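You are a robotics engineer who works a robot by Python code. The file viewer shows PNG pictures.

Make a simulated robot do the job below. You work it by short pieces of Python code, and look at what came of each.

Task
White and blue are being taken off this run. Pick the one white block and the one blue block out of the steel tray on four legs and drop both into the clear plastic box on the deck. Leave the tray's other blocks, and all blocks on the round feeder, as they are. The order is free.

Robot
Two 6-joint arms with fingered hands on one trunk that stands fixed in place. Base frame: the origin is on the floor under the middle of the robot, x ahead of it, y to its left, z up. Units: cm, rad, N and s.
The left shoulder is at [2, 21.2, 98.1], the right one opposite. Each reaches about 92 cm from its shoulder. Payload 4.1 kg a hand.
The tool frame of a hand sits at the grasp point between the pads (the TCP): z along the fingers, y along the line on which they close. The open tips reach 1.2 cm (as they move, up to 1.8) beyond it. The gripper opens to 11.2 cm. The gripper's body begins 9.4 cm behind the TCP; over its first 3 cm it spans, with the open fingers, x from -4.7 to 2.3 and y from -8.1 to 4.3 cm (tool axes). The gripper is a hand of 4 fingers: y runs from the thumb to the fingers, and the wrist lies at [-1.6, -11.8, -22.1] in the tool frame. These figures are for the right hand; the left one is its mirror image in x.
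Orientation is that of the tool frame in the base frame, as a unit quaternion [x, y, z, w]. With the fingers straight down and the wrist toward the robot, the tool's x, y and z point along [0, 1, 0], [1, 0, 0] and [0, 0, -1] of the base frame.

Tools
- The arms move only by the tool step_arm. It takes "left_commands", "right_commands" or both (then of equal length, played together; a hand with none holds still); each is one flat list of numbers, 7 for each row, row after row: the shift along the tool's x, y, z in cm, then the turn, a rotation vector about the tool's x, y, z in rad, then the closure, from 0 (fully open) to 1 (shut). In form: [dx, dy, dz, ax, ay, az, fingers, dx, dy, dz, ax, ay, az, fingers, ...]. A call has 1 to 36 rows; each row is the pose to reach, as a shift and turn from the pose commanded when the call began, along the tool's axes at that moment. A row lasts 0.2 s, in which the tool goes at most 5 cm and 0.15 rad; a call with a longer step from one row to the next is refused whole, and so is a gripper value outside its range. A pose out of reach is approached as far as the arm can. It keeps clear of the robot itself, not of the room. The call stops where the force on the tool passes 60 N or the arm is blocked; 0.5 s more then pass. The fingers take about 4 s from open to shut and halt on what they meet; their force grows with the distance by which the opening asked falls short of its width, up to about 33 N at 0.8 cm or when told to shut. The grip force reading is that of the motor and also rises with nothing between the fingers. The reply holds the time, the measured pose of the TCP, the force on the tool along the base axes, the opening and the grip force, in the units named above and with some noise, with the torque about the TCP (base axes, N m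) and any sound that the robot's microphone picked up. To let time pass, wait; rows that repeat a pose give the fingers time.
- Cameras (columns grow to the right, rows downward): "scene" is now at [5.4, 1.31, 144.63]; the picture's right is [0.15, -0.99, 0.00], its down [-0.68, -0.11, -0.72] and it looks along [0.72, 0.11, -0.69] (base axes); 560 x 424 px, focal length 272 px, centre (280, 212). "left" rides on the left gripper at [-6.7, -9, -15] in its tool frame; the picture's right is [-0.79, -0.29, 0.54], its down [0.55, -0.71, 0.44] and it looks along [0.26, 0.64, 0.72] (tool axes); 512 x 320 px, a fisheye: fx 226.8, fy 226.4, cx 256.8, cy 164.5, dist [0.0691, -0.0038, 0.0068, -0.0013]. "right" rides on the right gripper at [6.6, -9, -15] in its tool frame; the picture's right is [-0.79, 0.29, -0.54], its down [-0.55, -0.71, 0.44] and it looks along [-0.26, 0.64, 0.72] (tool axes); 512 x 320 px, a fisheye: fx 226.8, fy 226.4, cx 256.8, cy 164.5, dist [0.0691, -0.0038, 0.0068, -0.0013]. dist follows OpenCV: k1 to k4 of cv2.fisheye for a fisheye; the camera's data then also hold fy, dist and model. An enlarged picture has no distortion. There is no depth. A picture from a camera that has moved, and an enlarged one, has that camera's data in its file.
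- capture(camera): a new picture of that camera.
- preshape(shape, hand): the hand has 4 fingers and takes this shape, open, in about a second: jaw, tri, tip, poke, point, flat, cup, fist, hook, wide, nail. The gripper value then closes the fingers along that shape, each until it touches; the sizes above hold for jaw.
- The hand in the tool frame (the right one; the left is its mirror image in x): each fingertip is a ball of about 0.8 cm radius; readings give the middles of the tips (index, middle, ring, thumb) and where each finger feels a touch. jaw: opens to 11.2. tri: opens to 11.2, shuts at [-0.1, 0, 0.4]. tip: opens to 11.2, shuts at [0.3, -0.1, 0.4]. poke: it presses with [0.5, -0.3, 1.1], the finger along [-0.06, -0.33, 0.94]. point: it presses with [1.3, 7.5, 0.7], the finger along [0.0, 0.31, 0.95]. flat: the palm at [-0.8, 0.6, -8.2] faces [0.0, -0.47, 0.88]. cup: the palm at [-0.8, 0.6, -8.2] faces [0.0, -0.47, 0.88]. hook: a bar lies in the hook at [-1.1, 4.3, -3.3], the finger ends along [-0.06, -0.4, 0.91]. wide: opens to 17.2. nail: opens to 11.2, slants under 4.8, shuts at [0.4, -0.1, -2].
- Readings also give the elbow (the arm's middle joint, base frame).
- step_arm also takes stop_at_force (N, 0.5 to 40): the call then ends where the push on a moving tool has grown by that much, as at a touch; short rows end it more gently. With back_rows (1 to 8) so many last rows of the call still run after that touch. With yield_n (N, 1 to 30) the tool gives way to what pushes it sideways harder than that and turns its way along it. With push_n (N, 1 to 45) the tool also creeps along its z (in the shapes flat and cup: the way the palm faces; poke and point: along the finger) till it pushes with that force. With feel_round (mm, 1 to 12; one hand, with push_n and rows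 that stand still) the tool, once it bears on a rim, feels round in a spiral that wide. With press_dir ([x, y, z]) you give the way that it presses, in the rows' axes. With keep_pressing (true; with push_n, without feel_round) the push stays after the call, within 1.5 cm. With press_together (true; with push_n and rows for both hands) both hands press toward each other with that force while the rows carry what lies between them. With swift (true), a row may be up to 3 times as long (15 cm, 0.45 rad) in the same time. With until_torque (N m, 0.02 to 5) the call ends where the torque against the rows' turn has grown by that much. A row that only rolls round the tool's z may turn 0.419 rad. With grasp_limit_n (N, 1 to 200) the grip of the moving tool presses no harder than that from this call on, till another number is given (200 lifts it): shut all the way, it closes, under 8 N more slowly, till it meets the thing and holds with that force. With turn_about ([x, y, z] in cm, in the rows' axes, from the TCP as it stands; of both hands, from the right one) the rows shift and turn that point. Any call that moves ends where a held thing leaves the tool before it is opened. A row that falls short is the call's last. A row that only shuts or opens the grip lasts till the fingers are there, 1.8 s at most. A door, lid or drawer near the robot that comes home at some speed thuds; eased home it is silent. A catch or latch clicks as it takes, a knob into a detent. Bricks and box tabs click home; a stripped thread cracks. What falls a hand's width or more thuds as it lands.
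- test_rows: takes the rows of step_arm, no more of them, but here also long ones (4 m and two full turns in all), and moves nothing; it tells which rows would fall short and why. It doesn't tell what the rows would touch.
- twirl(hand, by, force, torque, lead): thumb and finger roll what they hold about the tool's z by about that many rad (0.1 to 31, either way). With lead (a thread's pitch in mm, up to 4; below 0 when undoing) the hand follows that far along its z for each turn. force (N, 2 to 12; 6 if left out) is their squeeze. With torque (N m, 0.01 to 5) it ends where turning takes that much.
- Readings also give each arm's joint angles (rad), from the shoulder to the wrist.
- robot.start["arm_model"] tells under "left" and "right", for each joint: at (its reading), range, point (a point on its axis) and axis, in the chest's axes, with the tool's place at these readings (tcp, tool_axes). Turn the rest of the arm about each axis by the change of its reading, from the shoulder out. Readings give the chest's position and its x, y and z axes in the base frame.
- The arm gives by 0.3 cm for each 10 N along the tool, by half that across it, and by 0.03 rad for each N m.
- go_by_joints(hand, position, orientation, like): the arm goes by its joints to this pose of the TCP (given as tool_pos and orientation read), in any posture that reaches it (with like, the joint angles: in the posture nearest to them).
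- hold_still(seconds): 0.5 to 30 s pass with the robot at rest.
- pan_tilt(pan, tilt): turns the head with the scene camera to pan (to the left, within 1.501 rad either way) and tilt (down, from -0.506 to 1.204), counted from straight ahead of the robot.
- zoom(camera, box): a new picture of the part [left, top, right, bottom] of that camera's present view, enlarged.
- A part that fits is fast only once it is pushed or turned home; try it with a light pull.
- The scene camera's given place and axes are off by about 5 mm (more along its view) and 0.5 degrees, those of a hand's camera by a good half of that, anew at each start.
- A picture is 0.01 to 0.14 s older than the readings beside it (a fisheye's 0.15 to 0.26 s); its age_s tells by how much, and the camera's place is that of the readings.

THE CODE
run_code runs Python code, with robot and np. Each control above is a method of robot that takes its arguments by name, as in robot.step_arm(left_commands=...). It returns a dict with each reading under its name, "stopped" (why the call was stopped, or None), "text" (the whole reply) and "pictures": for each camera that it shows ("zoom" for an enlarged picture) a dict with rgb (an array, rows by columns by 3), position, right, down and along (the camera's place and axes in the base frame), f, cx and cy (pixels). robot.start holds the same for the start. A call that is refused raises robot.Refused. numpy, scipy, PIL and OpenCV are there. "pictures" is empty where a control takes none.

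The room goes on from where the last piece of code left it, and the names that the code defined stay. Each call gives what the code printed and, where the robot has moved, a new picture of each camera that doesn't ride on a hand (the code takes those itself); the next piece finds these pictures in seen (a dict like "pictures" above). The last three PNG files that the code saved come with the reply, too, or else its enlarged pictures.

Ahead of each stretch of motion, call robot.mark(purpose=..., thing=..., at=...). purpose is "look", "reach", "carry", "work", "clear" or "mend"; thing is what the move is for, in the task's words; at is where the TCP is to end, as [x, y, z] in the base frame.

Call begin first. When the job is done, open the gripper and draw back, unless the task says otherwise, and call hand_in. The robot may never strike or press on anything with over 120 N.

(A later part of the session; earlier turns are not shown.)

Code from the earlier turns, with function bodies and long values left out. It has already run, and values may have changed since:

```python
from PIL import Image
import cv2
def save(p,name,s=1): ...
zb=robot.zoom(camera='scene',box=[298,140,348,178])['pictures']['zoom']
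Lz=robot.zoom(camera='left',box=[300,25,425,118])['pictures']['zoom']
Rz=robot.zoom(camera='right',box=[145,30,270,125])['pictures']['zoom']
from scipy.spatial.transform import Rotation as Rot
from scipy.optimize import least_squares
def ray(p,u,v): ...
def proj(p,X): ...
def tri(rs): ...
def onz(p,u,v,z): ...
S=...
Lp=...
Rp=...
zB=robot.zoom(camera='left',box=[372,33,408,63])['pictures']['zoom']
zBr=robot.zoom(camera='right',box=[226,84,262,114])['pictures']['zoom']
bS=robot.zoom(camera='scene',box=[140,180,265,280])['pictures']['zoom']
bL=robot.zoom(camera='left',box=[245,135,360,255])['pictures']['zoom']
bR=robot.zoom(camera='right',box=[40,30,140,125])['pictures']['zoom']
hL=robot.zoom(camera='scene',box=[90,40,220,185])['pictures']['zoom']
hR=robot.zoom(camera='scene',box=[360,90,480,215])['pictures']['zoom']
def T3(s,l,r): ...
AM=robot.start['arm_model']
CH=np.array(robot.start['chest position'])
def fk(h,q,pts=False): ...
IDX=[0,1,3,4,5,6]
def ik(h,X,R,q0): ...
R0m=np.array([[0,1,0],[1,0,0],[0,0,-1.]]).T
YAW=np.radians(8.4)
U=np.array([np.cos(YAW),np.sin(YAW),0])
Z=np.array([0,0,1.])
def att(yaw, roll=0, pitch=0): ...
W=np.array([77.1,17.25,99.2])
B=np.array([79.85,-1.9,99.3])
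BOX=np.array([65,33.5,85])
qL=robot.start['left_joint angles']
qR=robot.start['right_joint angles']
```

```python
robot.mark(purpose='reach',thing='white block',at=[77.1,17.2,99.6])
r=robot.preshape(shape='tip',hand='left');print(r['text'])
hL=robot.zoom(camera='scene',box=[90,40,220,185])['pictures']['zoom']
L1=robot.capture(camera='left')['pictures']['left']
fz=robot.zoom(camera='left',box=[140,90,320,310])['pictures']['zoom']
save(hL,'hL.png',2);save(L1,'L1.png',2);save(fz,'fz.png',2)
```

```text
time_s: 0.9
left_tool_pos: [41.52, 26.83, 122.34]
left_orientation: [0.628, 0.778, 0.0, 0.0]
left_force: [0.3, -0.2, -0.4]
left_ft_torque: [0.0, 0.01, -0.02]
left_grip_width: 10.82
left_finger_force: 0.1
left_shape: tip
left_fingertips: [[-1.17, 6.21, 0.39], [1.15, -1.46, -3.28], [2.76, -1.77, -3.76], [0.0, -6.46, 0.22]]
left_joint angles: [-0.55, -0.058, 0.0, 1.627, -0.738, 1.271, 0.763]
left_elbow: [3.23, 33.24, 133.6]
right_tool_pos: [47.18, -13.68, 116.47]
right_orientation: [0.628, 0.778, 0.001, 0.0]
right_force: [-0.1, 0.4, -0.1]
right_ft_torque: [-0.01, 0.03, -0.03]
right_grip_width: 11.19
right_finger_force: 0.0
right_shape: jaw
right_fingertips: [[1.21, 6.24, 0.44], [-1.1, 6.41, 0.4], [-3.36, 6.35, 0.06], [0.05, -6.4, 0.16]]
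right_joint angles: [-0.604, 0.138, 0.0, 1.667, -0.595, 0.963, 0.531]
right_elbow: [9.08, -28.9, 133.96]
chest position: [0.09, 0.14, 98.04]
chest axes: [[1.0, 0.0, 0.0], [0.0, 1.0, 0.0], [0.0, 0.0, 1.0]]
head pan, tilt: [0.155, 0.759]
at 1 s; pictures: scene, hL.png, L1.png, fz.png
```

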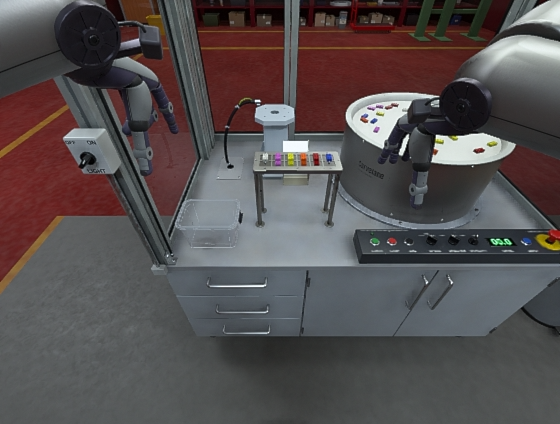

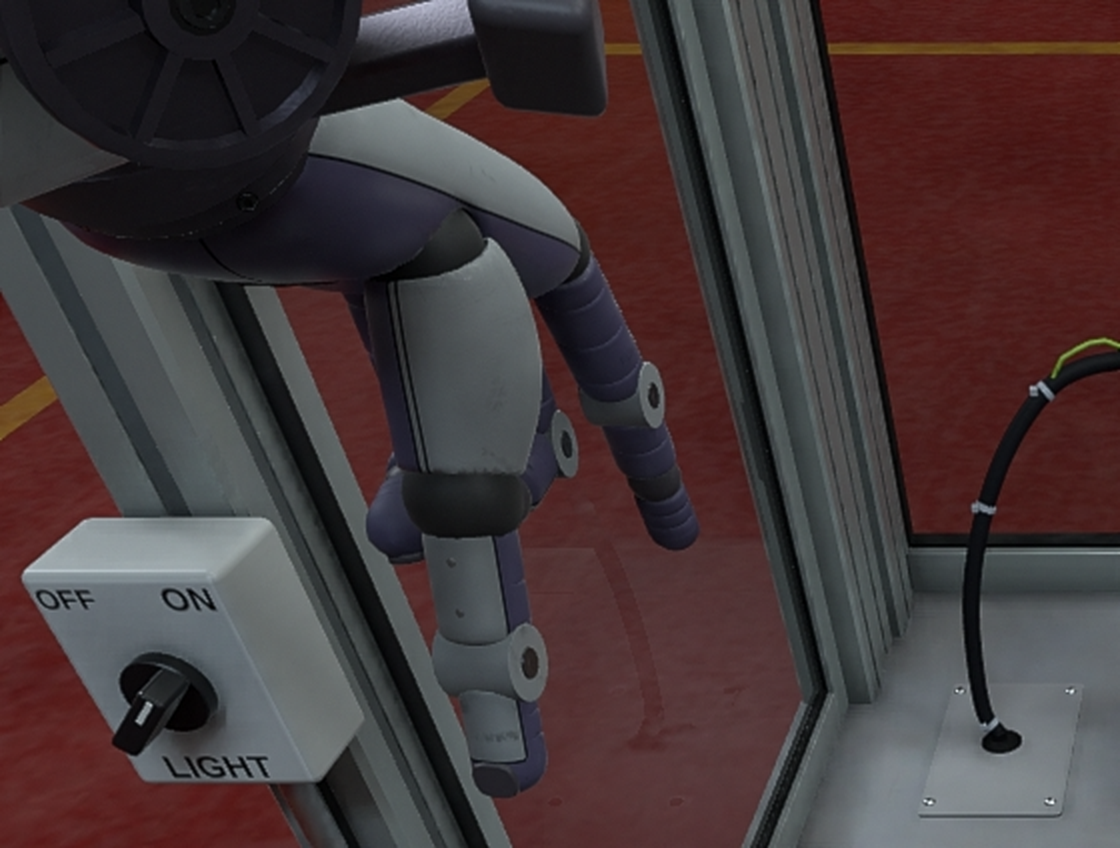

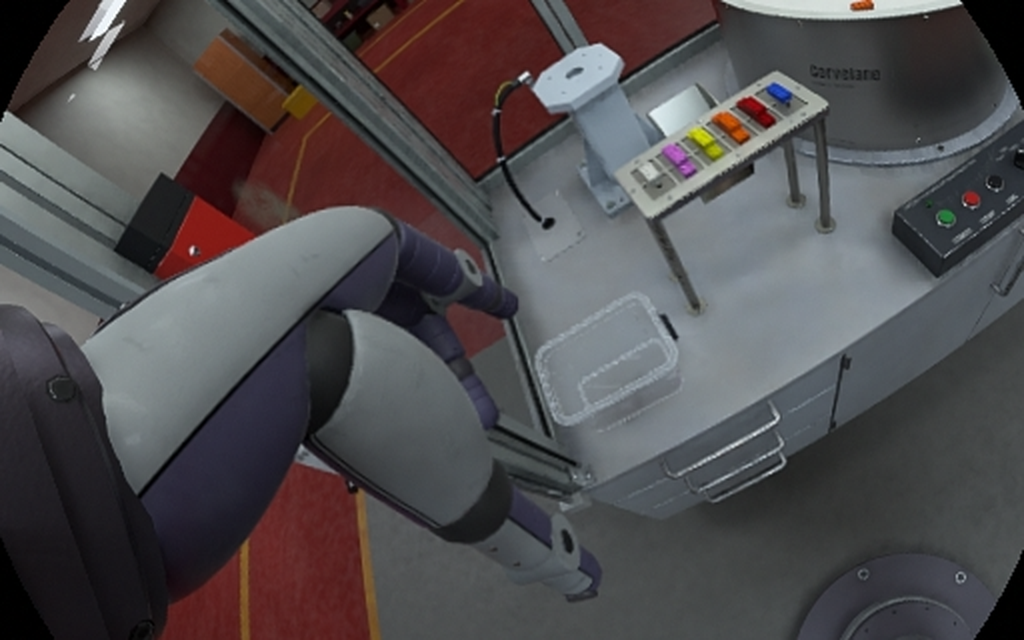

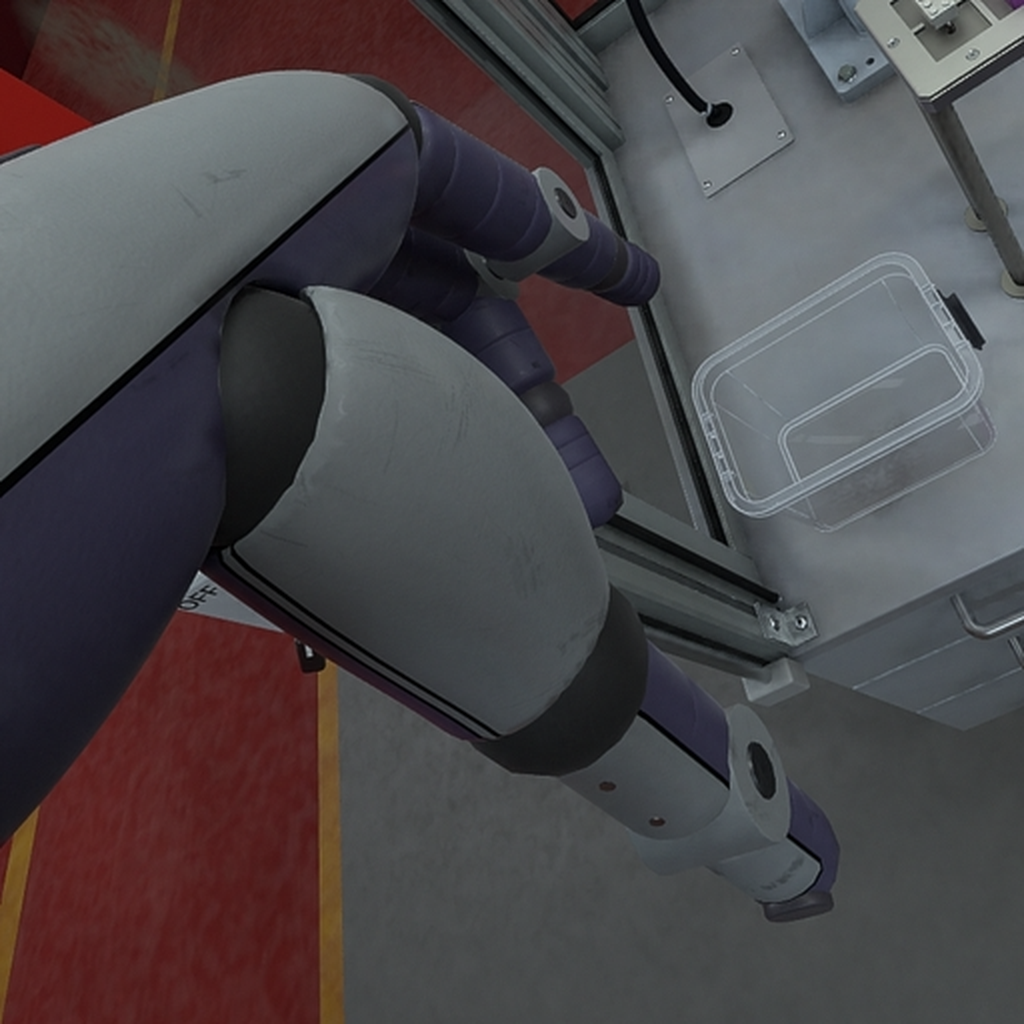

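```python
from scipy.spatial.transform import Slerp
from scipy.interpolate import CubicSpline
def pose(r,h='left'): return np.array(r[h+'_tool_pos']),Rot.from_quat(r[h+'_orientation']).as_matrix()
cmd={'left':pose(r),'right':pose(r,'right')};clo={'left':0.,'right':0.}
def rows_of(h,poses):
    X0,R0_=cmd[h];out=[]
    for X,R,c in poses:
        out+=list(R0_.T@(X-X0))+list(Rot.from_matrix(R0_.T@R).as_rotvec())+[float(np.clip(c,0,1))]
    return [float(x) for x in out]
def bez(P,s):
    P=[np.array(p,float) for p in P]
    while len(P)>1: P=[a*(1-s)+b*s for a,b in zip(P,P[1:])]
    return P[0]
def sm(t): t=np.clip(t,0,1);return t*t*(3-2*t)
def path(h,ctrl,R1,c1,n,rw=(0,1),cw=(0,1)):
    X0,R0_=cmd[h];P=[X0]+list(ctrl)
    ss=np.linspace(0,1,400);C=np.array([bez(P,s) for s in ss]);d=np.r_[0,np.cumsum(np.linalg.norm(np.diff(C,axis=0),axis=1))]+ss*1e-9
    sl=Slerp([0,1],Rot.from_matrix([R0_,R1]));out=[]
    for i in range(1,n+1):
        a=sm(i/n);s=np.interp(a*d[-1],d,ss)
        fr=np.clip((a-rw[0])/(rw[1]-rw[0]),0,1);fc=np.clip((i/n-cw[0])/(cw[1]-cw[0]),0,1)
        out.append((bez(P,s),sl(fr).as_matrix(),clo[h]+(c1-clo[h])*fc))
    return out
last=r
def go(h,poses,**kw):
    global last
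    last=robot.step_arm(**{h+'_commands':rows_of(h,poses)},**kw)
    cmd[h]=(poses[-1][0].copy(),poses[-1][1].copy());clo[h]=poses[-1][2]
    if last['stopped']: cmd[h]=pose(last,h)
    o='right' if h=='left' else 'left'
    print('\n'.join(l for l in last['text'].split('\n') if not l.startswith((o+'_','chest','head'))));print('stopped',last['stopped'],'cmd',cmd[h][0])
    return last
def check(h,poses,every=2):
    print(robot.test_rows(**{h+'_commands':rows_of(h,poses)})['text'])
    q=last[h+'_joint angles']
    for i,(X,R,c) in enumerate(poses):
        q,e=ik(h,X,R,q);P=fk(h,q,True)[2]
        if i%every==0 or i==len(poses)-1: print(i,X,round(c,2),q,round(e,2),'wrist',P[5])
RW=att(0,-12,4)
preW=np.array([76.9,17.85,104.0])
pW=path('left',[[62,21,120],[75,18.2,112],preW],RW,0.54,16,cw=(0,0.9))
check('left',pW)
```

```text
left hand would fall short: row 13, 14 (row 13: the arm is stretched; short by 1.0 cm and 0.0 rad; another posture of the arm reaches the last pose)
left fingertips at the last pose, as now bent (base frame): [[83.2, 17.5, 104.3], [75.0, 19.4, 106.9], [74.4, 20.9, 107.0], [70.6, 16.9, 103.4]]
0 [ 41.98  26.7  122.29] 0.04 [-0.55 -0.05  0.    1.62 -0.74  1.26  0.76] 0.0 wrist [ 30.05  25.88 144.41]
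2 [ 45.29  25.77 121.83] 0.11 [-0.51  0.03  0.    1.56 -0.72  1.21  0.74] 0.0 wrist [ 33.17  25.36 143.87]
4 [ 50.96  24.21 120.76] 0.19 [-0.45  0.17  0.    1.43 -0.69  1.14  0.71] 0.0 wrist [ 38.52  24.52 142.61]
6 [ 57.95  22.36 118.82] 0.26 [-0.39  0.35  0.    1.23 -0.64  1.08  0.65] 0.0 wrist [ 45.11  23.57 140.41]
8 [ 65.13  20.54 115.84] 0.34 [-0.34  0.57  0.    0.98 -0.57  1.05  0.57] 0.0 wrist [ 51.89  22.7  137.12]
10 [ 71.3   19.07 111.9 ] 0.41 [-0.3   0.8   0.    0.66 -0.49  1.08  0.48] 0.0 wrist [ 57.7   22.12 132.84]
12 [ 75.31  18.17 107.58] 0.49 [-0.26  1.03  0.    0.32 -0.42  1.14  0.38] 0.14 wrist [ 61.28  21.92 128.13]
14 [ 76.78  17.87 104.46] 0.54 [-0.23  1.05  0.    0.37 -0.4   1.05  0.39] 0.0 wrist [ 62.75  22.03 124.92]
15 [ 76.9   17.85 104.  ] 0.54 [-0.23  1.03  0.    0.44 -0.41  1.    0.41] 0.0 wrist [ 62.85  22.06 124.43]
at 1 s; pictures: scene
```

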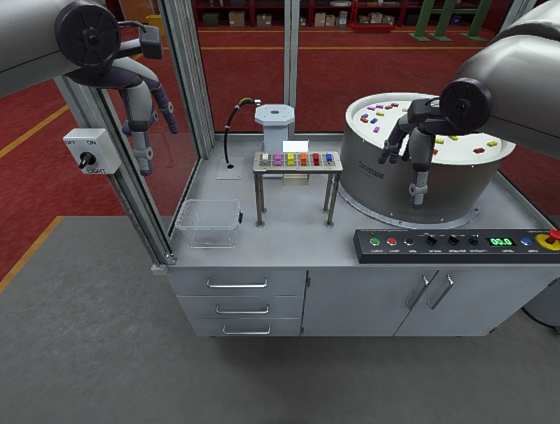

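```python
RW=att(0,-18,5)
PIN=np.array([-0.4,-0.1,0.32])
Wc=np.array([77.1,17.25,99.25])
gW=Wc-RW@PIN
preW=gW-RW[:,2]*4.5
print(gW,preW)
pW=path('left',[[60,22,117],[73,19.5,109],preW],RW,0.54,16,rw=(0,0.9),cw=(0,0.9))
check('left',pW)
Bc=np.array([79.9,-1.9,99.3])
for a in [(0,-30,8),(4,-30,8),(5,-28,10),(5,-25,10),(5,-30,12),(5,-30,16),(5,-35,6),(8,-30,8)]:
    Rb=att(*a);g=Bc-Rb@PIN
    for d in (0,3):
        X=g-Rb[:,2]*d
        q,e=ik('left',X,Rb,qL)
        print(a,d,q,round(e,2),robot.test_rows(left_commands=rows_of('left',[(np.array([65,10,106.]),Rb,.5),(X,Rb,.5)]))['text'].split('\n')[0])
```

```text
[77.11 17.74 99.44] [ 76.54  19.06 103.7 ]
every row is in reach
left fingertips at the last pose, as now bent (base frame): [[82.9, 18.7, 104.3], [74.5, 20.9, 106.4], [74.0, 22.4, 106.2], [70.3, 18.1, 103.0]]
0 [ 41.95  26.72 122.22] 0.04 [-0.55 -0.05  0.    1.63 -0.74  1.26  0.76] 0.0 wrist [ 30.01  25.93 144.34]
2 [ 45.03  25.92 121.27] 0.11 [-0.5   0.01  0.    1.59 -0.71  1.18  0.75] 0.0 wrist [ 32.81  25.8  143.25]
4 [ 50.3   24.6  119.47] 0.19 [-0.43  0.12  0.    1.52 -0.67  1.07  0.73] 0.0 wrist [ 37.6   25.63 141.15]
6 [ 56.79  23.05 116.86] 0.26 [-0.35  0.27  0.    1.4  -0.62  0.95  0.68] 0.0 wrist [ 43.53  25.5  138.09]
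8 [ 63.53  21.53 113.6 ] 0.34 [-0.29  0.45  0.    1.24 -0.53  0.85  0.62] 0.0 wrist [ 49.71  25.48 134.24]
10 [ 69.58  20.28 109.98] 0.41 [-0.24  0.63  0.    1.04 -0.43  0.8   0.53] 0.0 wrist [ 55.27  25.6  129.97]
12 [ 74.05  19.44 106.51] 0.49 [-0.2   0.78  0.    0.85 -0.34  0.79  0.44] 0.0 wrist [ 59.4   25.78 125.94]
14 [ 76.28  19.09 104.08] 0.54 [-0.18  0.89  0.    0.71 -0.32  0.81  0.41] 0.0 wrist [ 61.63  25.43 123.51]
15 [ 76.54  19.06 103.7 ] 0.54 [-0.18  0.9   0.    0.7  -0.32  0.82  0.41] 0.0 wrist [ 61.89  25.4  123.14]
(0, -30, 8) 0 [-0.37  1.15  0.    0.61 -0.37  0.59  0.73] 0.0 every row is in reach
(0, -30, 8) 3 [-0.37  1.1   0.    0.61 -0.35  0.64  0.69] 0.0 every row is in reach
(4, -30, 8) 0 [-0.38  1.11  0.    0.75 -0.57  0.52  0.97] 0.0 every row is in reach
(4, -30, 8) 3 [-0.38  1.05  0.    0.76 -0.53  0.55  0.92] 0.0 every row is in reach
(5, -28, 10) 0 [-0.39  1.08  0.    0.87 -0.77  0.46  1.15] 0.0 every row is in reach
(5, -28, 10) 3 [-0.39  1.02  0.    0.88 -0.72  0.49  1.1 ] 0.0 every row is in reach
(5, -25, 10) 0 [-0.4   1.1   0.    0.8  -0.77  0.54  1.11] 0.0 every row is in reach
(5, -25, 10) 3 [-0.41  1.05  0.    0.81 -0.73  0.57  1.06] 0.0 every row is in reach
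(5, -30, 12) 0 [-0.36  1.03  0.    1.02 -0.99  0.33  1.38] 0.0 every row is in reach
(5, -30, 12) 3 [-0.37  0.97  0.    1.04 -0.91  0.35  1.29] 0.0 every row is in reach
(5, -30, 16) 0 [-0.31  0.99  0.    1.18 -1.6   0.23  1.94] 0.0 every row is in reach
(5, -30, 16) 3 [-0.32  0.92  0.    1.23 -1.51  0.24  1.85] 0.0 every row is in reach
(5, -35, 6) 0 [-0.36  1.1   0.    0.76 -0.45  0.48  0.93] 0.0 every row is in reach
(5, -35, 6) 3 [-0.36  1.04  0.    0.78 -0.41  0.52  0.88] 0.0 every row is in reach
(8, -30, 8) 0 [-0.39  1.08  0.    0.86 -0.77  0.48  1.21] 0.0 every row is in reach
(8, -30, 8) 3 [-0.39  1.02  0.    0.88 -0.72  0.51  1.16] 0.0 every row is in reach
at 1 s; pictures: scene
```

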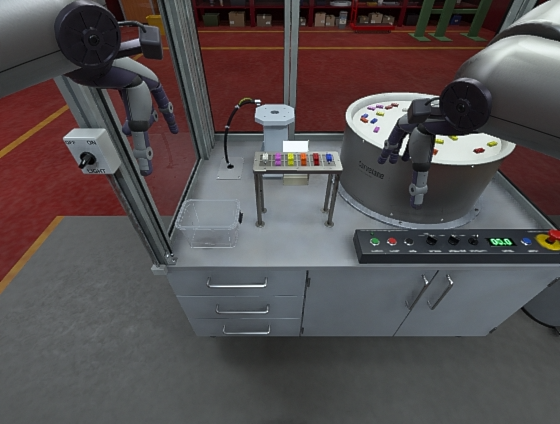

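```python
robot.mark(purpose='reach',thing='white block',at=[float(x) for x in gW])
r1=go('left',pW)
L2=robot.capture(camera='left')['pictures']['left']
def zoomat(X,hw,cam='left',base=None):
    base=base or robot.capture(camera=cam)['pictures'][cam]
    u,v=proj(base,X);H,Wd=base['rgb'].shape[:2]
    return robot.zoom(camera=cam,box=[int(max(0,u-hw)),int(max(0,v-hw)),int(min(Wd,u+hw)),int(min(H,v+hw))])['pictures']['zoom']
w1=zoomat(Wc,60,base=L2);w2=zoomat(Wc,26,base=L2)
save(L2,'L2.png',2);save(w1,'w1.png',2);save(w2,'w2.png',2)
```

```text
time_s: 4.6
left_tool_pos: [76.58, 19.05, 103.75]
left_orientation: [0.648, 0.744, -0.068, 0.147]
left_force: [-0.4, 0.1, 0.8]
left_ft_torque: [0.02, -0.01, 0.01]
left_grip_width: 5.04
left_finger_force: 0.1
left_shape: tip
left_fingertips: [[-0.9, 3.24, 0.45], [1.09, -1.63, -3.51], [2.67, -2.16, -4.46], [-0.06, -3.36, 0.21]]
left_joint angles: [-0.18, 0.904, 0.0, 0.693, -0.319, 0.817, 0.412]
left_elbow: [32.98, 22.8, 118.69]
left joints allow a turn about the tool's z of: [0.349, -0.349]
stopped None cmd [ 76.54  19.06 103.7 ]
at 5 s; pictures: scene, L2.png, w1.png, w2.png
```

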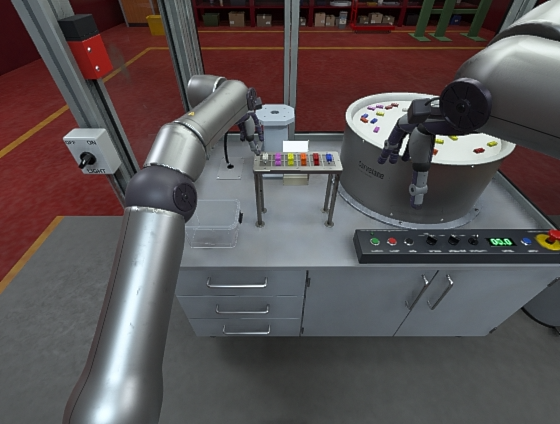

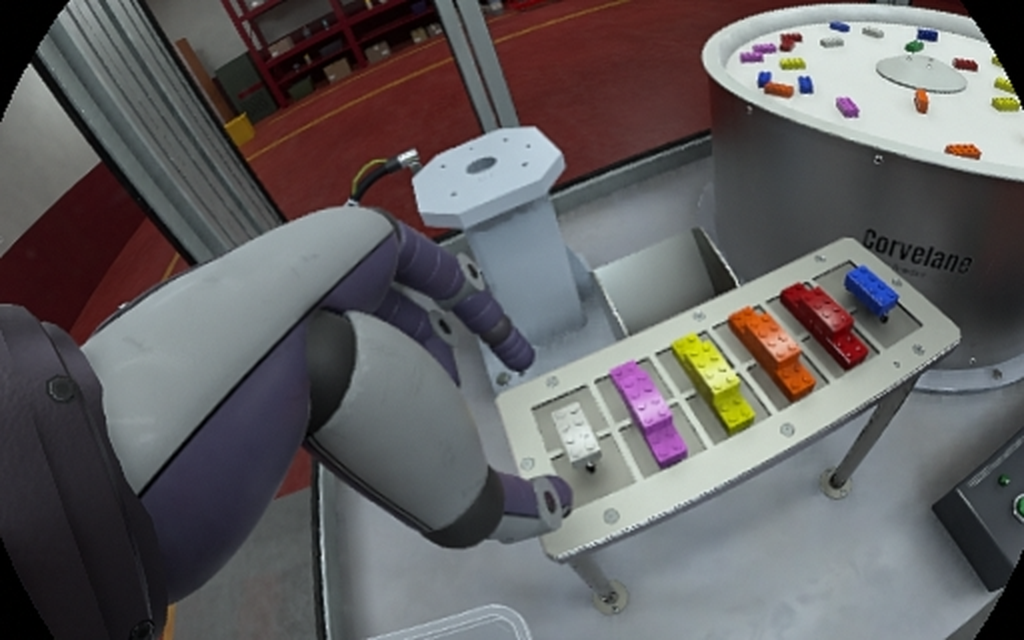

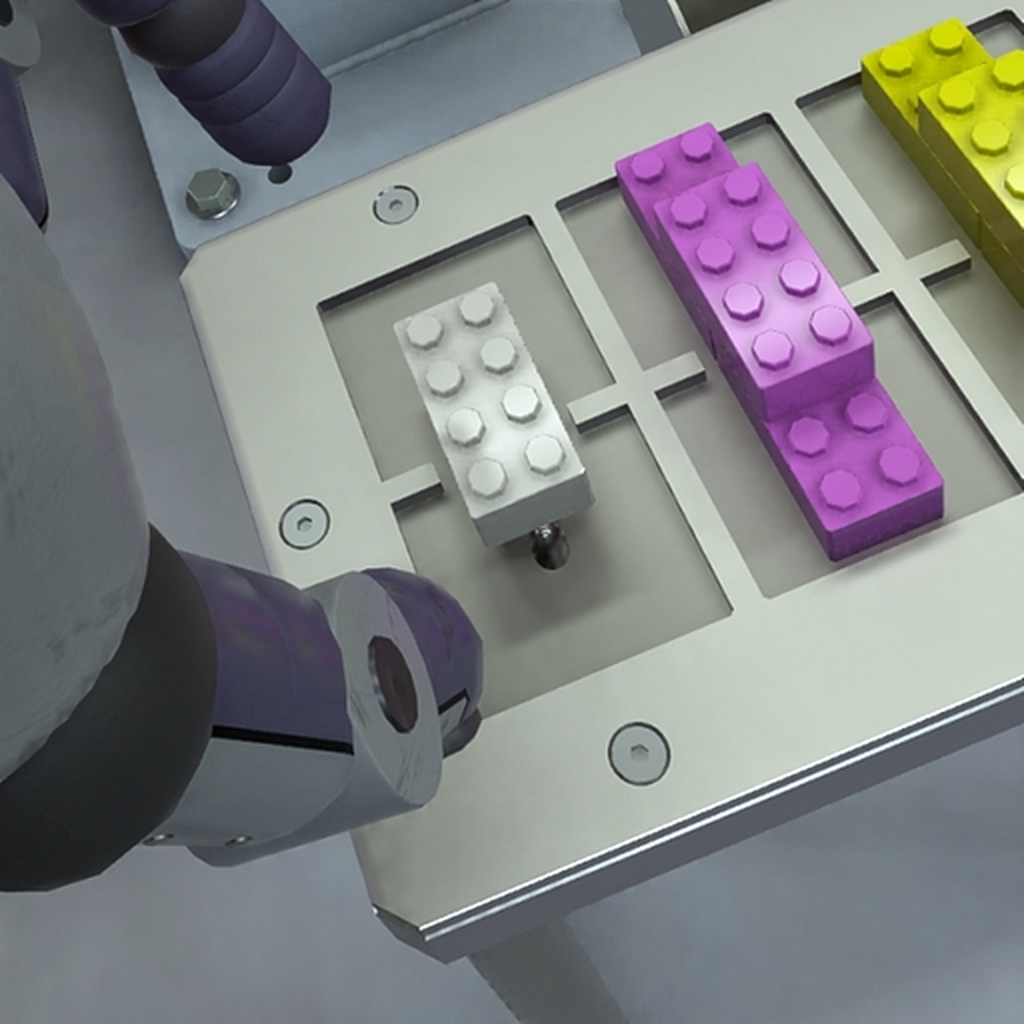

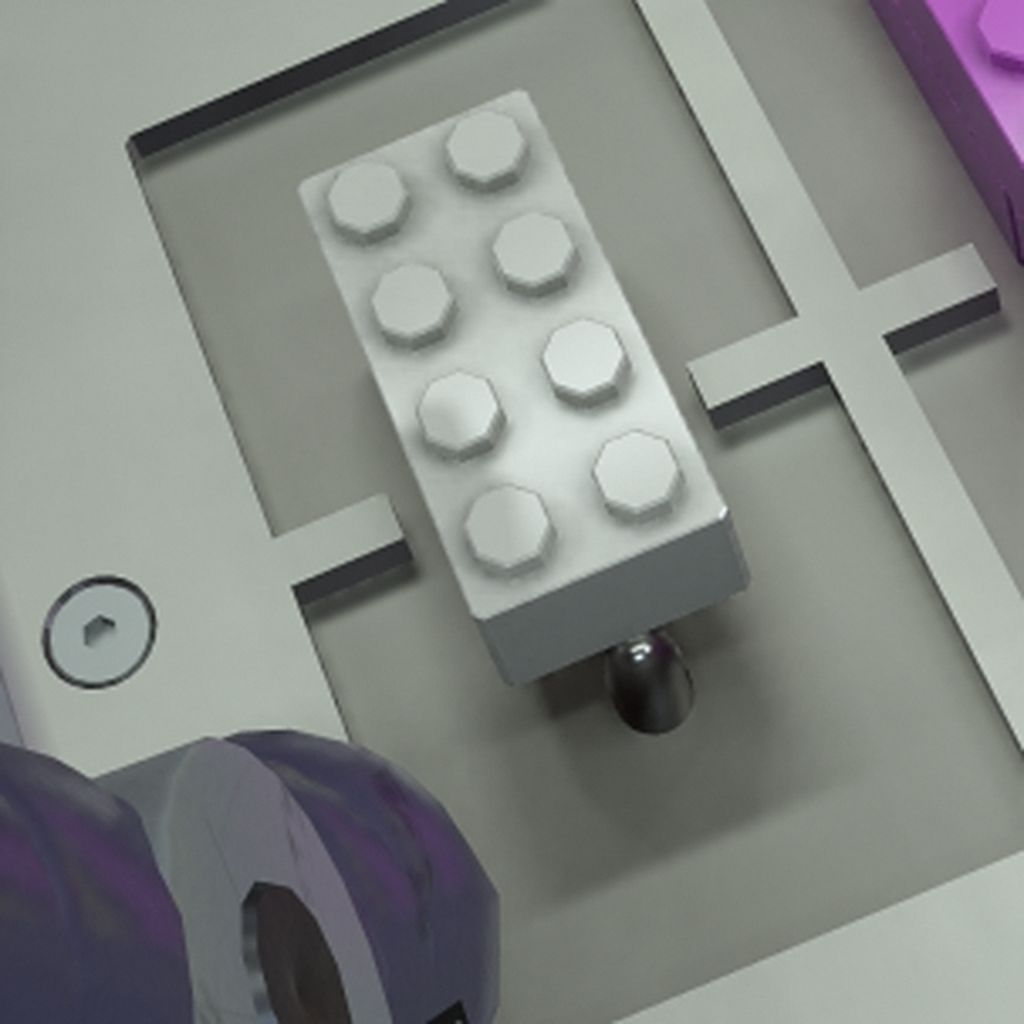

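```python
b1=zoomat([80,-1,98.5],45,base=L2)
m1=zoomat([78.7,7.7,98.5],45,base=L2)
s1=robot.zoom(camera='scene',box=[228,112,300,178])['pictures']['zoom']
rr1=robot.zoom(camera='right',box=[150,8,215,68])['pictures']['zoom']
save(b1,'b1.png',2);save(m1,'m1.png',2)
Image.fromarray(np.hstack([cv2.resize(s1['rgb'],(676,512)),rr1['rgb']])).resize((1782,768),Image.LANCZOS).save('sr.png')
```

```text
at 5 s; pictures: b1.png, m1.png, sr.png
```

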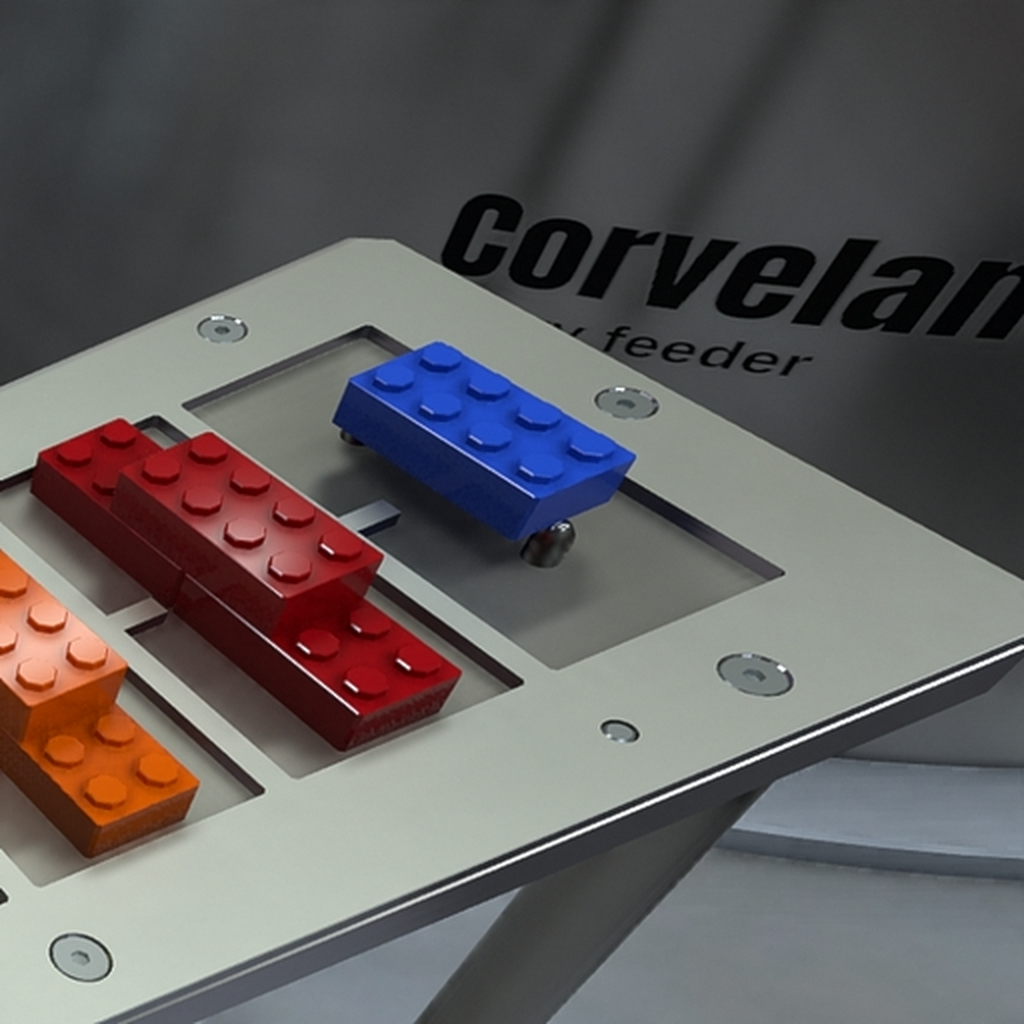

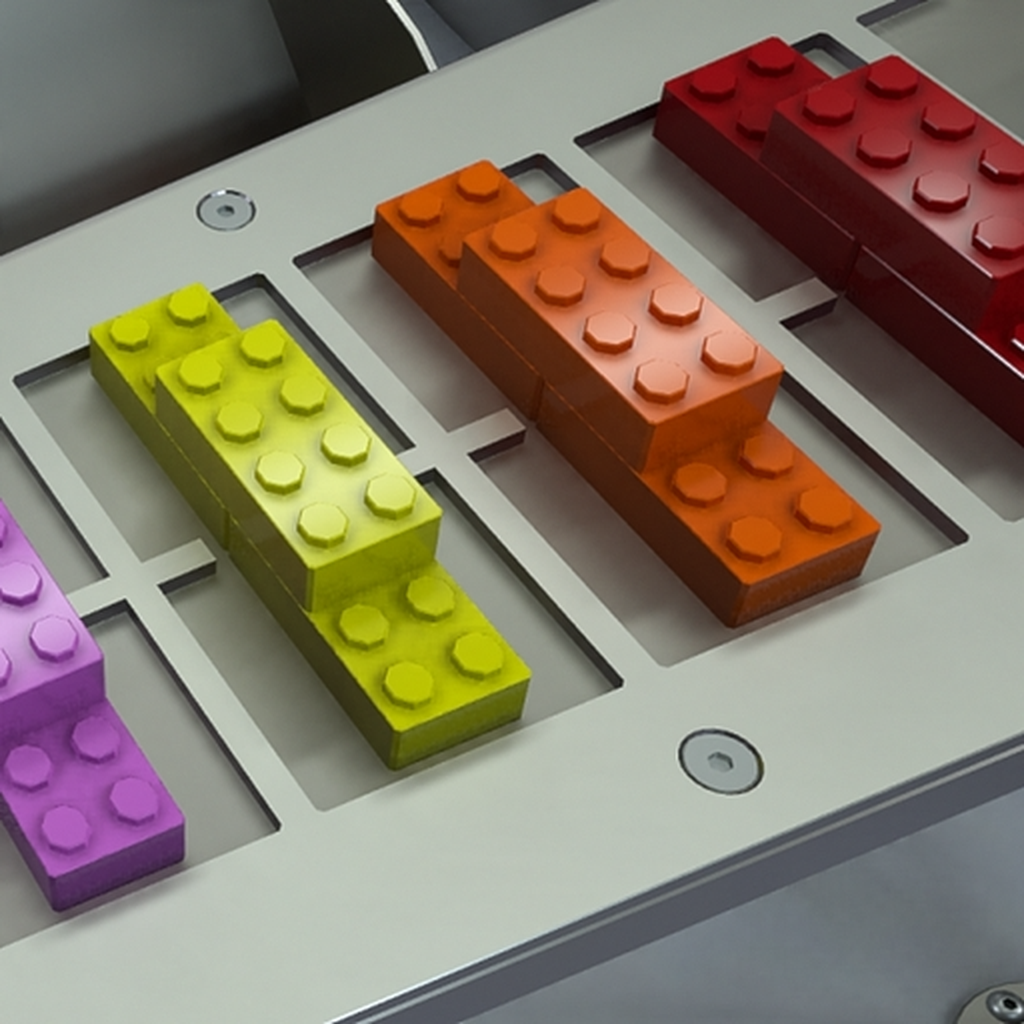

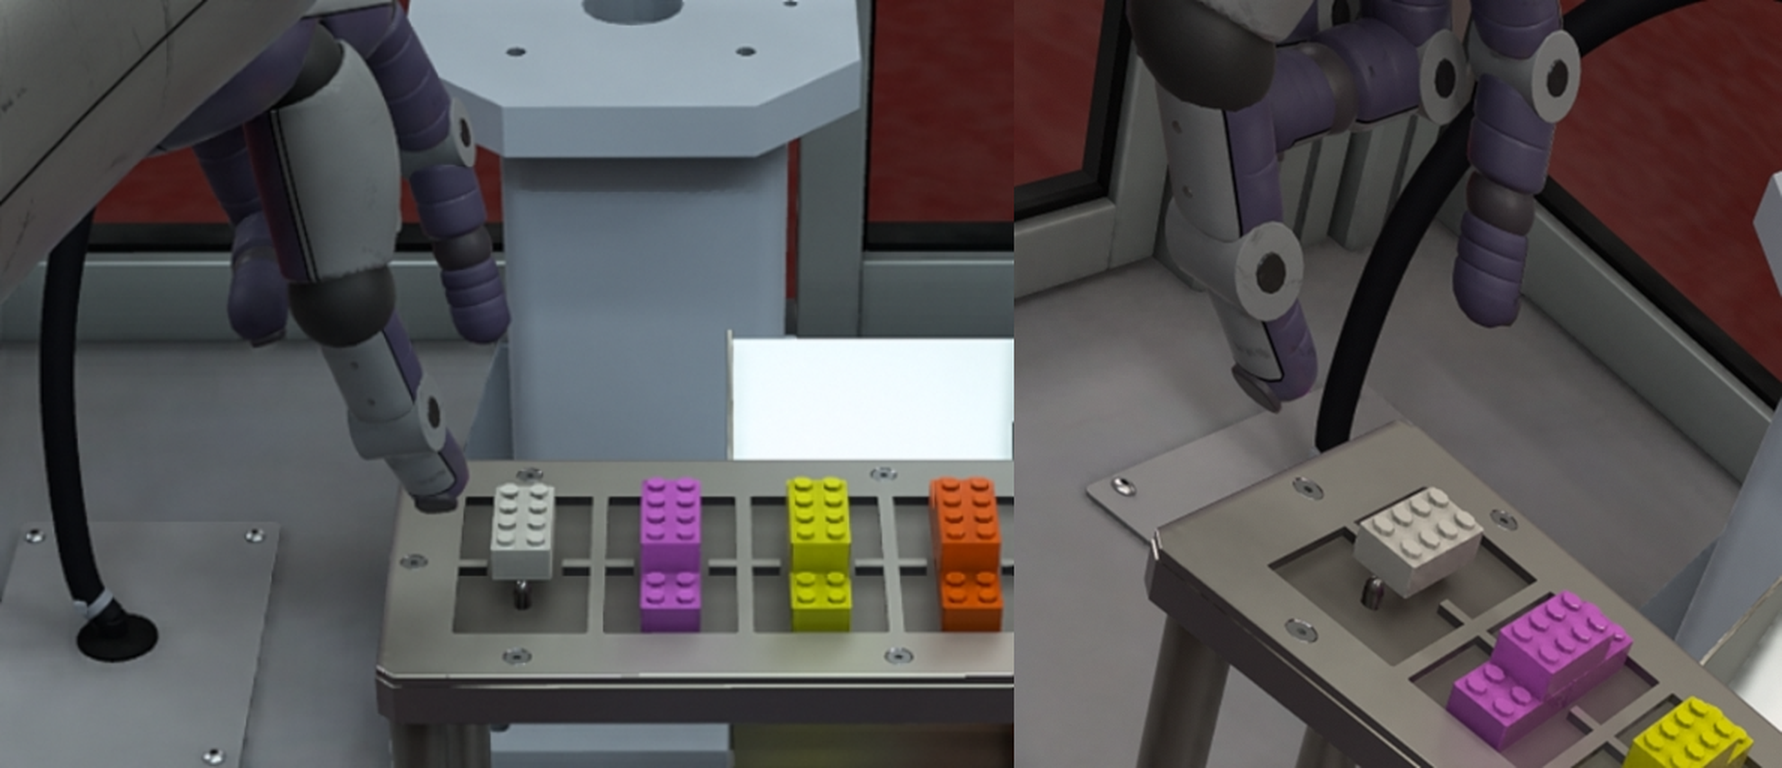

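```python
OBS=[]  # (cam, pic, name, u, v, sigma_px)
def add(cam,p,d,s=1,off=(0,0),sig=1.0):
    for k,(u,v) in d.items(): OBS.append((cam,p,k,(u-off[0])/s,(v-off[1])/s,sig))
for k in S:
    if k not in 'WB':
        add('s',S[k][0],{k:S[k][1:]});add('l',Lz,{k:Lp[k]},2,sig=.6);add('r',Rz,{k:Rp[k]},2,sig=.6)
add('l',w1,{'fl':(395,204),'el':(304,524),'nl':(639,753),'w1':(424,329),'w2':(478,305),'w3':(486,477),'w4':(544,452),'wa':(474,520),'wb':(586,470),'wc':(487,548),'wd':(594,503),'p1':(688,209),'p4':(831,324)},2)
add('l',w2,{'el':(99,631),'w1':(368,199),'w2':(486,147),'w3':(508,526),'w4':(637,471)},2,sig=1.5)
add('l',m1,{'fm':(226,210),'nm':(720,761)},2)
add('l',b1,{'fr':(222,329),'er':(627,403),'nr':(756,674),'nm':(81,957),'b1':(393,377),'b2':(440,355),'b3':(541,465),'b4':(590,443),'ba':(531,501),'bb':(636,456),'bc':(517,542)},2)
add('s',s1,{'el':(413,562),'nl':(516,657),'w1':(508,490),'w2':(538,490),'w3':(505,538),'w4':(537,538),'wa':(491,550),'wb':(551,550),'wc':(493,578),'wd':(552,578),'p1':(656,484),'p4':(686,532)},1014/560)
add('r',rr1,{'el':(1308,489),'nl':(1301,631),'fl':(1503,520),'w1':(1438,495),'w2':(1460,514),'w3':(1384,527),'w4':(1406,547),'wb':(1402,568),'wd':(1407,597),'p1':(1566,599),'p4':(1543,657)},1.5,(1014,0))
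add('s',zb,{'b1':(887,158),'b2':(916,158),'b3':(896,202),'b4':(926,202),'ba':(884,214),'bb':(943,214),'bc':(882,241)},1,(560,0))
add('r',zBr,{'fr':(815,704),'er':(842,845),'nr':(697,860),'b1':(787,714),'b2':(807,732),'b3':(748,757),'b4':(769,775)},1,(512,512),sig=1.5)
add('l',zB,{'fr':(121,738),'er':(360,715),'nr':(368,868),'b1':(184,745),'b2':(220,721),'b3':(248,774),'b4':(286,749)},1,(0,512),sig=1.5)
def tips(r,h='left'):
    X,R=pose(r,h);return [X+R@np.array(t) for t in r[h+'_fingertips']]
KN={'i1':tips(r1)[0],'t1':tips(r1)[3]}
add('r',rr1,{'i1':(1485,293),'t1':(1280,363)},1.5,(1014,0),sig=3)
add('s',s1,{'i1':(481,314),'t1':(436,476)},1014/560,sig=3)
add('l',w1,{'i1':(272,108),'t1':(410,680)},2,sig=6)
def corr(p,e):
    A=np.array([p['right'],p['down'],p['along']]).T
    u_,_,vt=np.linalg.svd(A);A=u_@vt
    A2=A@Rot.from_rotvec(e[3:]).as_matrix()
    q=dict(p);q.update(position=p['position']+A@e[:3],right=A2[:,0],down=A2[:,1],along=A2[:,2]);return q
def BA(usek=True):
    names=sorted({o[2] for o in OBS}-set(KN))
    X0=[tri([ray(o[1],o[3],o[4]) for o in OBS if o[2]==k])[0] for k in names]
    def un(x): return {'s':x[:6],'l':x[6:12],'r':x[12:18]},dict(zip(names,x[18:].reshape(-1,3)))
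    def f(x):
        E,P=un(x);P={**P,**KN};res=[];C={}
        for c,p,k,u,v,s in OBS:
            if k in KN and not usek: continue
            if id(p) not in C: C[id(p)]=corr(p,E[c])
            res+=list((proj(C[id(p)],P[k])-[u,v])/s)
        res+=list(E['s']/[.4,.4,.7,.008,.008,.008])+list(E['l']/[.25,.25,.35,.005,.005,.005])+list(E['r']/[.25,.25,.35,.005,.005,.005])
        zs=np.array([P[k][2] for k in ('fl','el','nl','fm','nm','fr','er','nr')]);res+=list((zs-zs.mean())/.03)
        return np.array(res)
    s=least_squares(f,np.r_[np.zeros(18),np.ravel(X0)],loss='soft_l1',x_scale='jac')
    print('rms',np.sqrt(np.mean(s.fun**2)))
    return un(s.x)
for uk in (False,True):
    E,P=BA(uk)
    for c in E: print(c,E[c][:3],np.degrees(E[c][3:]))
    print({k:tuple(np.round(v,2).tolist()) for k,v in P.items()})
    for c in 'wb':
        m=np.mean([P[c+str(i)] for i in (1,2,3,4)],0);d=(P[c+'1']+P[c+'2']-P[c+'3']-P[c+'4'])/2
        print(c,m,np.linalg.norm(d),np.degrees(np.arctan2(d[1],d[0])))
    for c,p,k,u,v,s in OBS:
        if k in KN:
            o,d=ray(corr(p,E[c]),u,v);w=KN[k]-o;print(k,c,o+d*(w@d)-KN[k])
```

```text
rms 1.0088477855743703
s [-0.1  -0.37 -0.02] [0.26 0.13 0.19]
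l [-0.34  0.04  0.06] [0.29 0.15 0.13]
r [ 0.53  0.41 -0.4 ] [-0.28  0.09  0.46]
{'b1': (82.73, -1.98, 98.95), 'b2': (82.85, -2.79, 98.96), 'b3': (80.29, -2.29, 99.06), 'b4': (80.48, -3.15, 99.0), 'ba': (79.93, -1.97, 98.83), 'bb': (80.19, -3.61, 98.83), 'bc': (79.84, -2.02, 98.01), 'el': (78.1, 20.32, 97.47), 'er': (82.12, -5.58, 97.47), 'fl': (83.05, 18.03, 97.47), 'fm': (84.59, 8.06, 97.47), 'fr': (86.14, -1.92, 97.46), 'nl': (74.06, 16.65, 97.46), 'nm': (75.59, 6.71, 97.47), 'nr': (77.13, -3.29, 97.47), 'p1': (80.22, 13.94, 99.23), 'p4': (78.04, 12.76, 99.11), 'w1': (79.6, 17.88, 99.07), 'w2': (79.65, 17.09, 99.18), 'w3': (77.3, 17.54, 98.95), 'w4': (77.38, 16.73, 99.03), 'wa': (76.8, 17.83, 98.89), 'wb': (77.06, 16.29, 98.88), 'wc': (76.82, 17.83, 97.99), 'wd': (77.08, 16.3, 97.98)}
w [78.48 17.31 99.05] 2.3177651538569535 8.757118620517616
b [81.59 -2.55 98.99] 2.431121289389839 7.856072868651095
i1 r [ 0.13 -0.03  0.16]
t1 r [ 0.14 -0.11  0.07]
i1 s [ 0.09 -0.03  0.15]
t1 s [-0.03 -0.08 -0.08]
i1 l [0.09 0.04 0.08]
t1 l [-0.09 -0.05 -0.05]
rms 1.0040502886841962
s [-0.17 -0.33 -0.02] [0.22 0.12 0.21]
l [-0.4   0.14  0.12] [0.29 0.17 0.16]
r [ 0.38  0.42 -0.4 ] [-0.31  0.12  0.48]
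{'b1': (82.71, -1.91, 98.84), 'b2': (82.83, -2.72, 98.84), 'b3': (80.27, -2.22, 98.94), 'b4': (80.46, -3.08, 98.89), 'ba': (79.91, -1.91, 98.72), 'bb': (80.17, -3.54, 98.72), 'bc': (79.82, -1.95, 97.9), 'el': (78.09, 20.41, 97.35), 'er': (82.1, -5.52, 97.36), 'fl': (83.05, 18.11, 97.35), 'fm': (84.58, 8.14, 97.35), 'fr': (86.13, -1.85, 97.34), 'nl': (74.05, 16.74, 97.34), 'nm': (75.57, 6.79, 97.35), 'nr': (77.11, -3.22, 97.35), 'p1': (80.21, 14.02, 99.11), 'p4': (78.02, 12.84, 98.99), 'w1': (79.6, 17.97, 98.95), 'w2': (79.65, 17.17, 99.06), 'w3': (77.29, 17.62, 98.83), 'w4': (77.37, 16.82, 98.91), 'wa': (76.79, 17.92, 98.77), 'wb': (77.05, 16.38, 98.76), 'wc': (76.81, 17.92, 97.88), 'wd': (77.07, 16.38, 97.86)}
w [78.48 17.4  98.94] 2.31985489878755 8.725430038515533
b [81.57 -2.48 98.88] 2.4319230431755763 7.849565801317151
i1 r [0.05 0.01 0.09]
t1 r [ 0.06 -0.07  0.01]
i1 s [0.03 0.04 0.07]
t1 s [-0.09 -0.01 -0.15]
i1 l [0.02 0.11 0.04]
t1 l [-0.14  0.03 -0.06]
at 5 s; pictures: none, as the robot has not moved
```

```python
c2=corr(w2,E['l']);c1=corr(w1,E['l'])
st=[onz(c2,u/2,v/2,98.93) for u,v in [(368,199),(486,147),(508,526),(637,471)]]
print(st,np.mean(st,0),np.linalg.norm(st[0]-st[2]),np.linalg.norm(st[1]-st[3]),np.linalg.norm(st[0]-st[1]),np.linalg.norm(st[2]-st[3]))
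co=[onz(c2,u/2,v/2,98.78) for u,v in [(297,184),(524,88),(480,620),(729,510)]]
print(co,np.mean(co,0),np.linalg.norm(co[0]-co[2]),np.linalg.norm(co[1]-co[3]),np.linalg.norm(co[0]-co[1]),np.linalg.norm(co[2]-co[3]))
d=co[0]+co[1]-co[2]-co[3];print(np.degrees(np.arctan2(d[1],d[0])))
print('pocket',[onz(c1,u/2,v/2,97.35) for u,v in [(316,303),(531,213),(734,612)]])
YAW=np.radians(8.7);U=np.array([np.cos(YAW),np.sin(YAW),0]);V=np.array([-U[1],U[0],0])
Wc=np.array([78.48,17.39,98.42])
for a in [(0,-18,5),(0,-18,6),(-3,-18,6),(-5,-18,7),(3,-18,6),(5,-18,6)]:
    Rw=att(*a);ti=np.array([-0.82,2.33,0.44]);tt=np.array([-0.03,-2.45,0.23])
    g=Wc-Rw@(ti+tt)/2
    TF=np.array([U,V,Z])
    print(a,g,'index',TF@(g+Rw@ti-Wc),'thumb',TF@(g+Rw@tt-Wc),ik('left',g,Rw,last['left_joint angles']))
```

```text
[array([79.6 , 17.97, 98.93]), array([79.73, 17.18, 98.93]), array([77.24, 17.61, 98.93]), array([77.36, 16.81, 98.93])] [78.48 17.39 98.93] 2.388071310296418 2.398089441427324 0.7998333587558809 0.8072367625338669
[array([79.94, 18.4 , 98.78]), array([80.17, 16.86, 98.78]), array([76.8 , 17.91, 98.78]), array([77.06, 16.37, 98.78])] [78.49 17.39 98.78] 3.1793820392601044 3.1494839194679414 1.5531493301294095 1.5558835097495027
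8.921526616017239
pocket [array([81.62, 19.66, 97.35]), array([82.14, 16.09, 97.35]), array([75.42, 15.11, 97.35])]
(0, -18, 5) [78.45 17.9  98.61] index [ 2.38 -0.41  0.23] thumb [-2.38  0.41 -0.23] (array([-0.16,  0.98,  0.  ,  0.72, -0.34,  0.72,  0.44]), np.float64(9.32844610562191e-13))
(0, -18, 6) [78.44 17.9  98.61] index [ 2.37 -0.41  0.27] thumb [-2.37  0.41 -0.27] (array([-0.16,  0.96,  0.  ,  0.78, -0.36,  0.66,  0.46]), np.float64(2.6610098982351336e-14))
(-3, -18, 6) [78.47 17.9  98.61] index [ 2.35 -0.53  0.27] thumb [-2.35  0.53 -0.27] (array([-0.15,  0.98,  0.  ,  0.7 , -0.27,  0.72,  0.34]), np.float64(4.9052901744071665e-11))
(-5, -18, 7) [78.48 17.9  98.61] index [ 2.32 -0.61  0.31] thumb [-2.32  0.61 -0.31] (array([-0.15,  0.98,  0.  ,  0.7 , -0.23,  0.7 ,  0.27]), np.float64(2.291344514636655e-14))
(3, -18, 6) [78.42 17.9  98.61] index [ 2.39 -0.28  0.27] thumb [-2.39  0.28 -0.27] (array([-0.17,  0.94,  0.  ,  0.85, -0.46,  0.62,  0.6 ]), np.float64(2.073513141547242e-11))
(5, -18, 6) [78.4  17.89 98.61] index [ 2.4  -0.2   0.27] thumb [-2.4   0.2  -0.27] (array([-0.18,  0.93,  0.  ,  0.9 , -0.53,  0.6 ,  0.69]), np.float64(1.294372731227927e-14))
at 5 s; pictures: none, as the robot has not moved
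```

```python
Wc=np.array([78.48,17.39,98.48])
for a in [(9,-18,2),(9,-20,1),(9,-20,0),(9,-22,1)]:
    Rw=att(*a);g=Wc-Rw@(ti+tt)/2
    print(a,g,'index',TF@(g+Rw@ti-Wc),'thumb',TF@(g+Rw@tt-Wc),ik('left',g,Rw,last['left_joint angles']))
RW=att(9,-20,1.5);gW=Wc-RW@(ti+tt)/2
pD=path('left',[gW+np.array([-0.1,0.5,3.2]),gW+np.array([0,0.1,1.8]),gW],RW,0.60,8,rw=(0,0.8),cw=(0,0.8))
check('left',pD,1)
for X,R,c in pD:
    hw=(10.85*(1-c)+1.6)/2
    print(TF@(X+R@[-0.87,hw-.06,.44]-Wc),TF@(X+R@[-0.03,-hw-.06,.22]-Wc))
```

```text
(9, -18, 2) [78.38 17.89 98.67] index [ 2.42 -0.03  0.11] thumb [-2.42  0.03 -0.11] (array([-0.19,  0.99,  0.  ,  0.73, -0.51,  0.77,  0.71]), np.float64(4.894216881529757e-12))
(9, -20, 1) [78.38 17.9  98.65] index [ 2.42 -0.03  0.08] thumb [-2.42  0.03 -0.08] (array([-0.18,  1.  ,  0.  ,  0.69, -0.44,  0.78,  0.68]), np.float64(3.3927274815167655e-14))
(9, -20, 0) [78.38 17.9  98.65] index [ 2.42 -0.03  0.04] thumb [-2.42  0.03 -0.04] (array([-0.18,  1.03,  0.  ,  0.61, -0.41,  0.85,  0.65]), np.float64(4.649352999348158e-12))
(9, -22, 1) [78.38 17.9  98.63] index [ 2.42 -0.03  0.09] thumb [-2.42  0.03 -0.09] (array([-0.17,  0.98,  0.  ,  0.73, -0.41,  0.75,  0.67]), np.float64(3.029801914595255e-14))
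every row is in reach
left fingertips at the last pose, as now bent (base frame): [[81.8, 17.9, 98.6], [76.1, 19.5, 101.5], [75.1, 21.1, 101.9], [75.2, 16.8, 98.3]]
0 [ 76.7   19.   103.53] 0.55 [-0.18  0.91  0.    0.69 -0.32  0.82  0.42] 0.0 wrist [ 62.05  25.26 122.99]
1 [ 77.1   18.83 103.05] 0.56 [-0.18  0.93  0.    0.66 -0.33  0.83  0.45] 0.0 wrist [ 62.45  24.89 122.58]
2 [ 77.59  18.59 102.33] 0.57 [-0.18  0.96  0.    0.63 -0.36  0.84  0.5 ] 0.0 wrist [ 62.96  24.37 121.95]
3 [ 78.02  18.33 101.42] 0.58 [-0.19  0.99  0.    0.62 -0.38  0.84  0.55] 0.0 wrist [ 63.42  23.79 121.15]
4 [ 78.27  18.11 100.43] 0.59 [-0.19  1.    0.    0.64 -0.42  0.82  0.62] 0.0 wrist [ 63.71  23.25 120.28]
5 [78.36 17.97 99.53] 0.6 [-0.19  0.99  0.    0.68 -0.44  0.8   0.67] 0.0 wrist [ 63.82  22.91 119.46]
6 [78.38 17.91 98.89] 0.6 [-0.18  0.99  0.    0.72 -0.45  0.77  0.69] 0.0 wrist [ 63.84  22.85 118.82]
7 [78.38 17.9  98.65] 0.6 [-0.18  0.99  0.    0.73 -0.46  0.76  0.69] 0.0 wrist [ 63.84  22.83 118.57]
[1.67 0.9  5.17] [-4.79  1.75  4.57]
[2.01 0.75 4.67] [-4.37  1.45  4.13]
[2.44 0.54 3.91] [-3.87  1.04  3.44]
[2.81 0.33 2.96] [-3.42  0.6   2.58]
[2.99 0.18 1.93] [-3.15  0.23  1.64]
[3.02 0.1  1.02] [-3.02  0.02  0.78]
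[3.   0.03 0.37] [-2.99 -0.04  0.14]
[3.   0.02 0.13] [-3.   -0.06 -0.1 ]
at 5 s; pictures: scene
```

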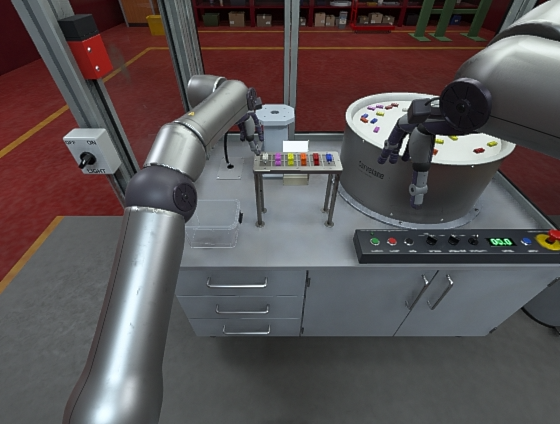

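```python
robot.mark(purpose='reach',thing='white block',at=[float(x) for x in gW])
r2=go('left',pD,stop_at_force=6)
print([TF@(t-Wc) for t in tips(r2)])
def views(X,name='v.png',hl=45,hs=22,hr=18):
    a=zoomat(X,hl);b=zoomat(X,hs,'scene');c=zoomat(X,hr,'right')
    ims=[cv2.resize(p['rgb'],(int(p['rgb'].shape[1]*640/p['rgb'].shape[0]),640),interpolation=cv2.INTER_CUBIC) for p in (b,c)]
    save(a,'vl.png',2);Image.fromarray(np.hstack(ims)).save(name);return a,b,c
va=views(Wc)
```

```text
time_s: 7.5
left_tool_pos: [78.39, 17.91, 98.61]
left_orientation: [0.583, 0.793, -0.093, 0.149]
left_force: [-0.1, 0.5, -0.1]
left_ft_torque: [-0.03, 0.01, -0.01]
left_grip_width: 4.44
left_finger_force: 0.0
left_shape: tip
left_fingertips: [[-0.8, 2.96, 0.46], [1.09, -1.63, -3.51], [2.68, -2.12, -4.57], [0.0, -3.11, 0.28]]
left_joint angles: [-0.178, 0.988, 0.0, 0.723, -0.447, 0.759, 0.682]
left_elbow: [34.74, 21.52, 116.34]
left joints allow a turn about the tool's z of: [0.524, -0.175]
stopped None cmd [78.38 17.9  98.65]
[array([3.06, 0.09, 0.05]), array([-2.04,  2.47,  3.  ]), array([-2.83,  4.23,  3.44]), array([-3.06, -0.05, -0.21])]
at 7 s; pictures: scene, vl.png, v.png
```

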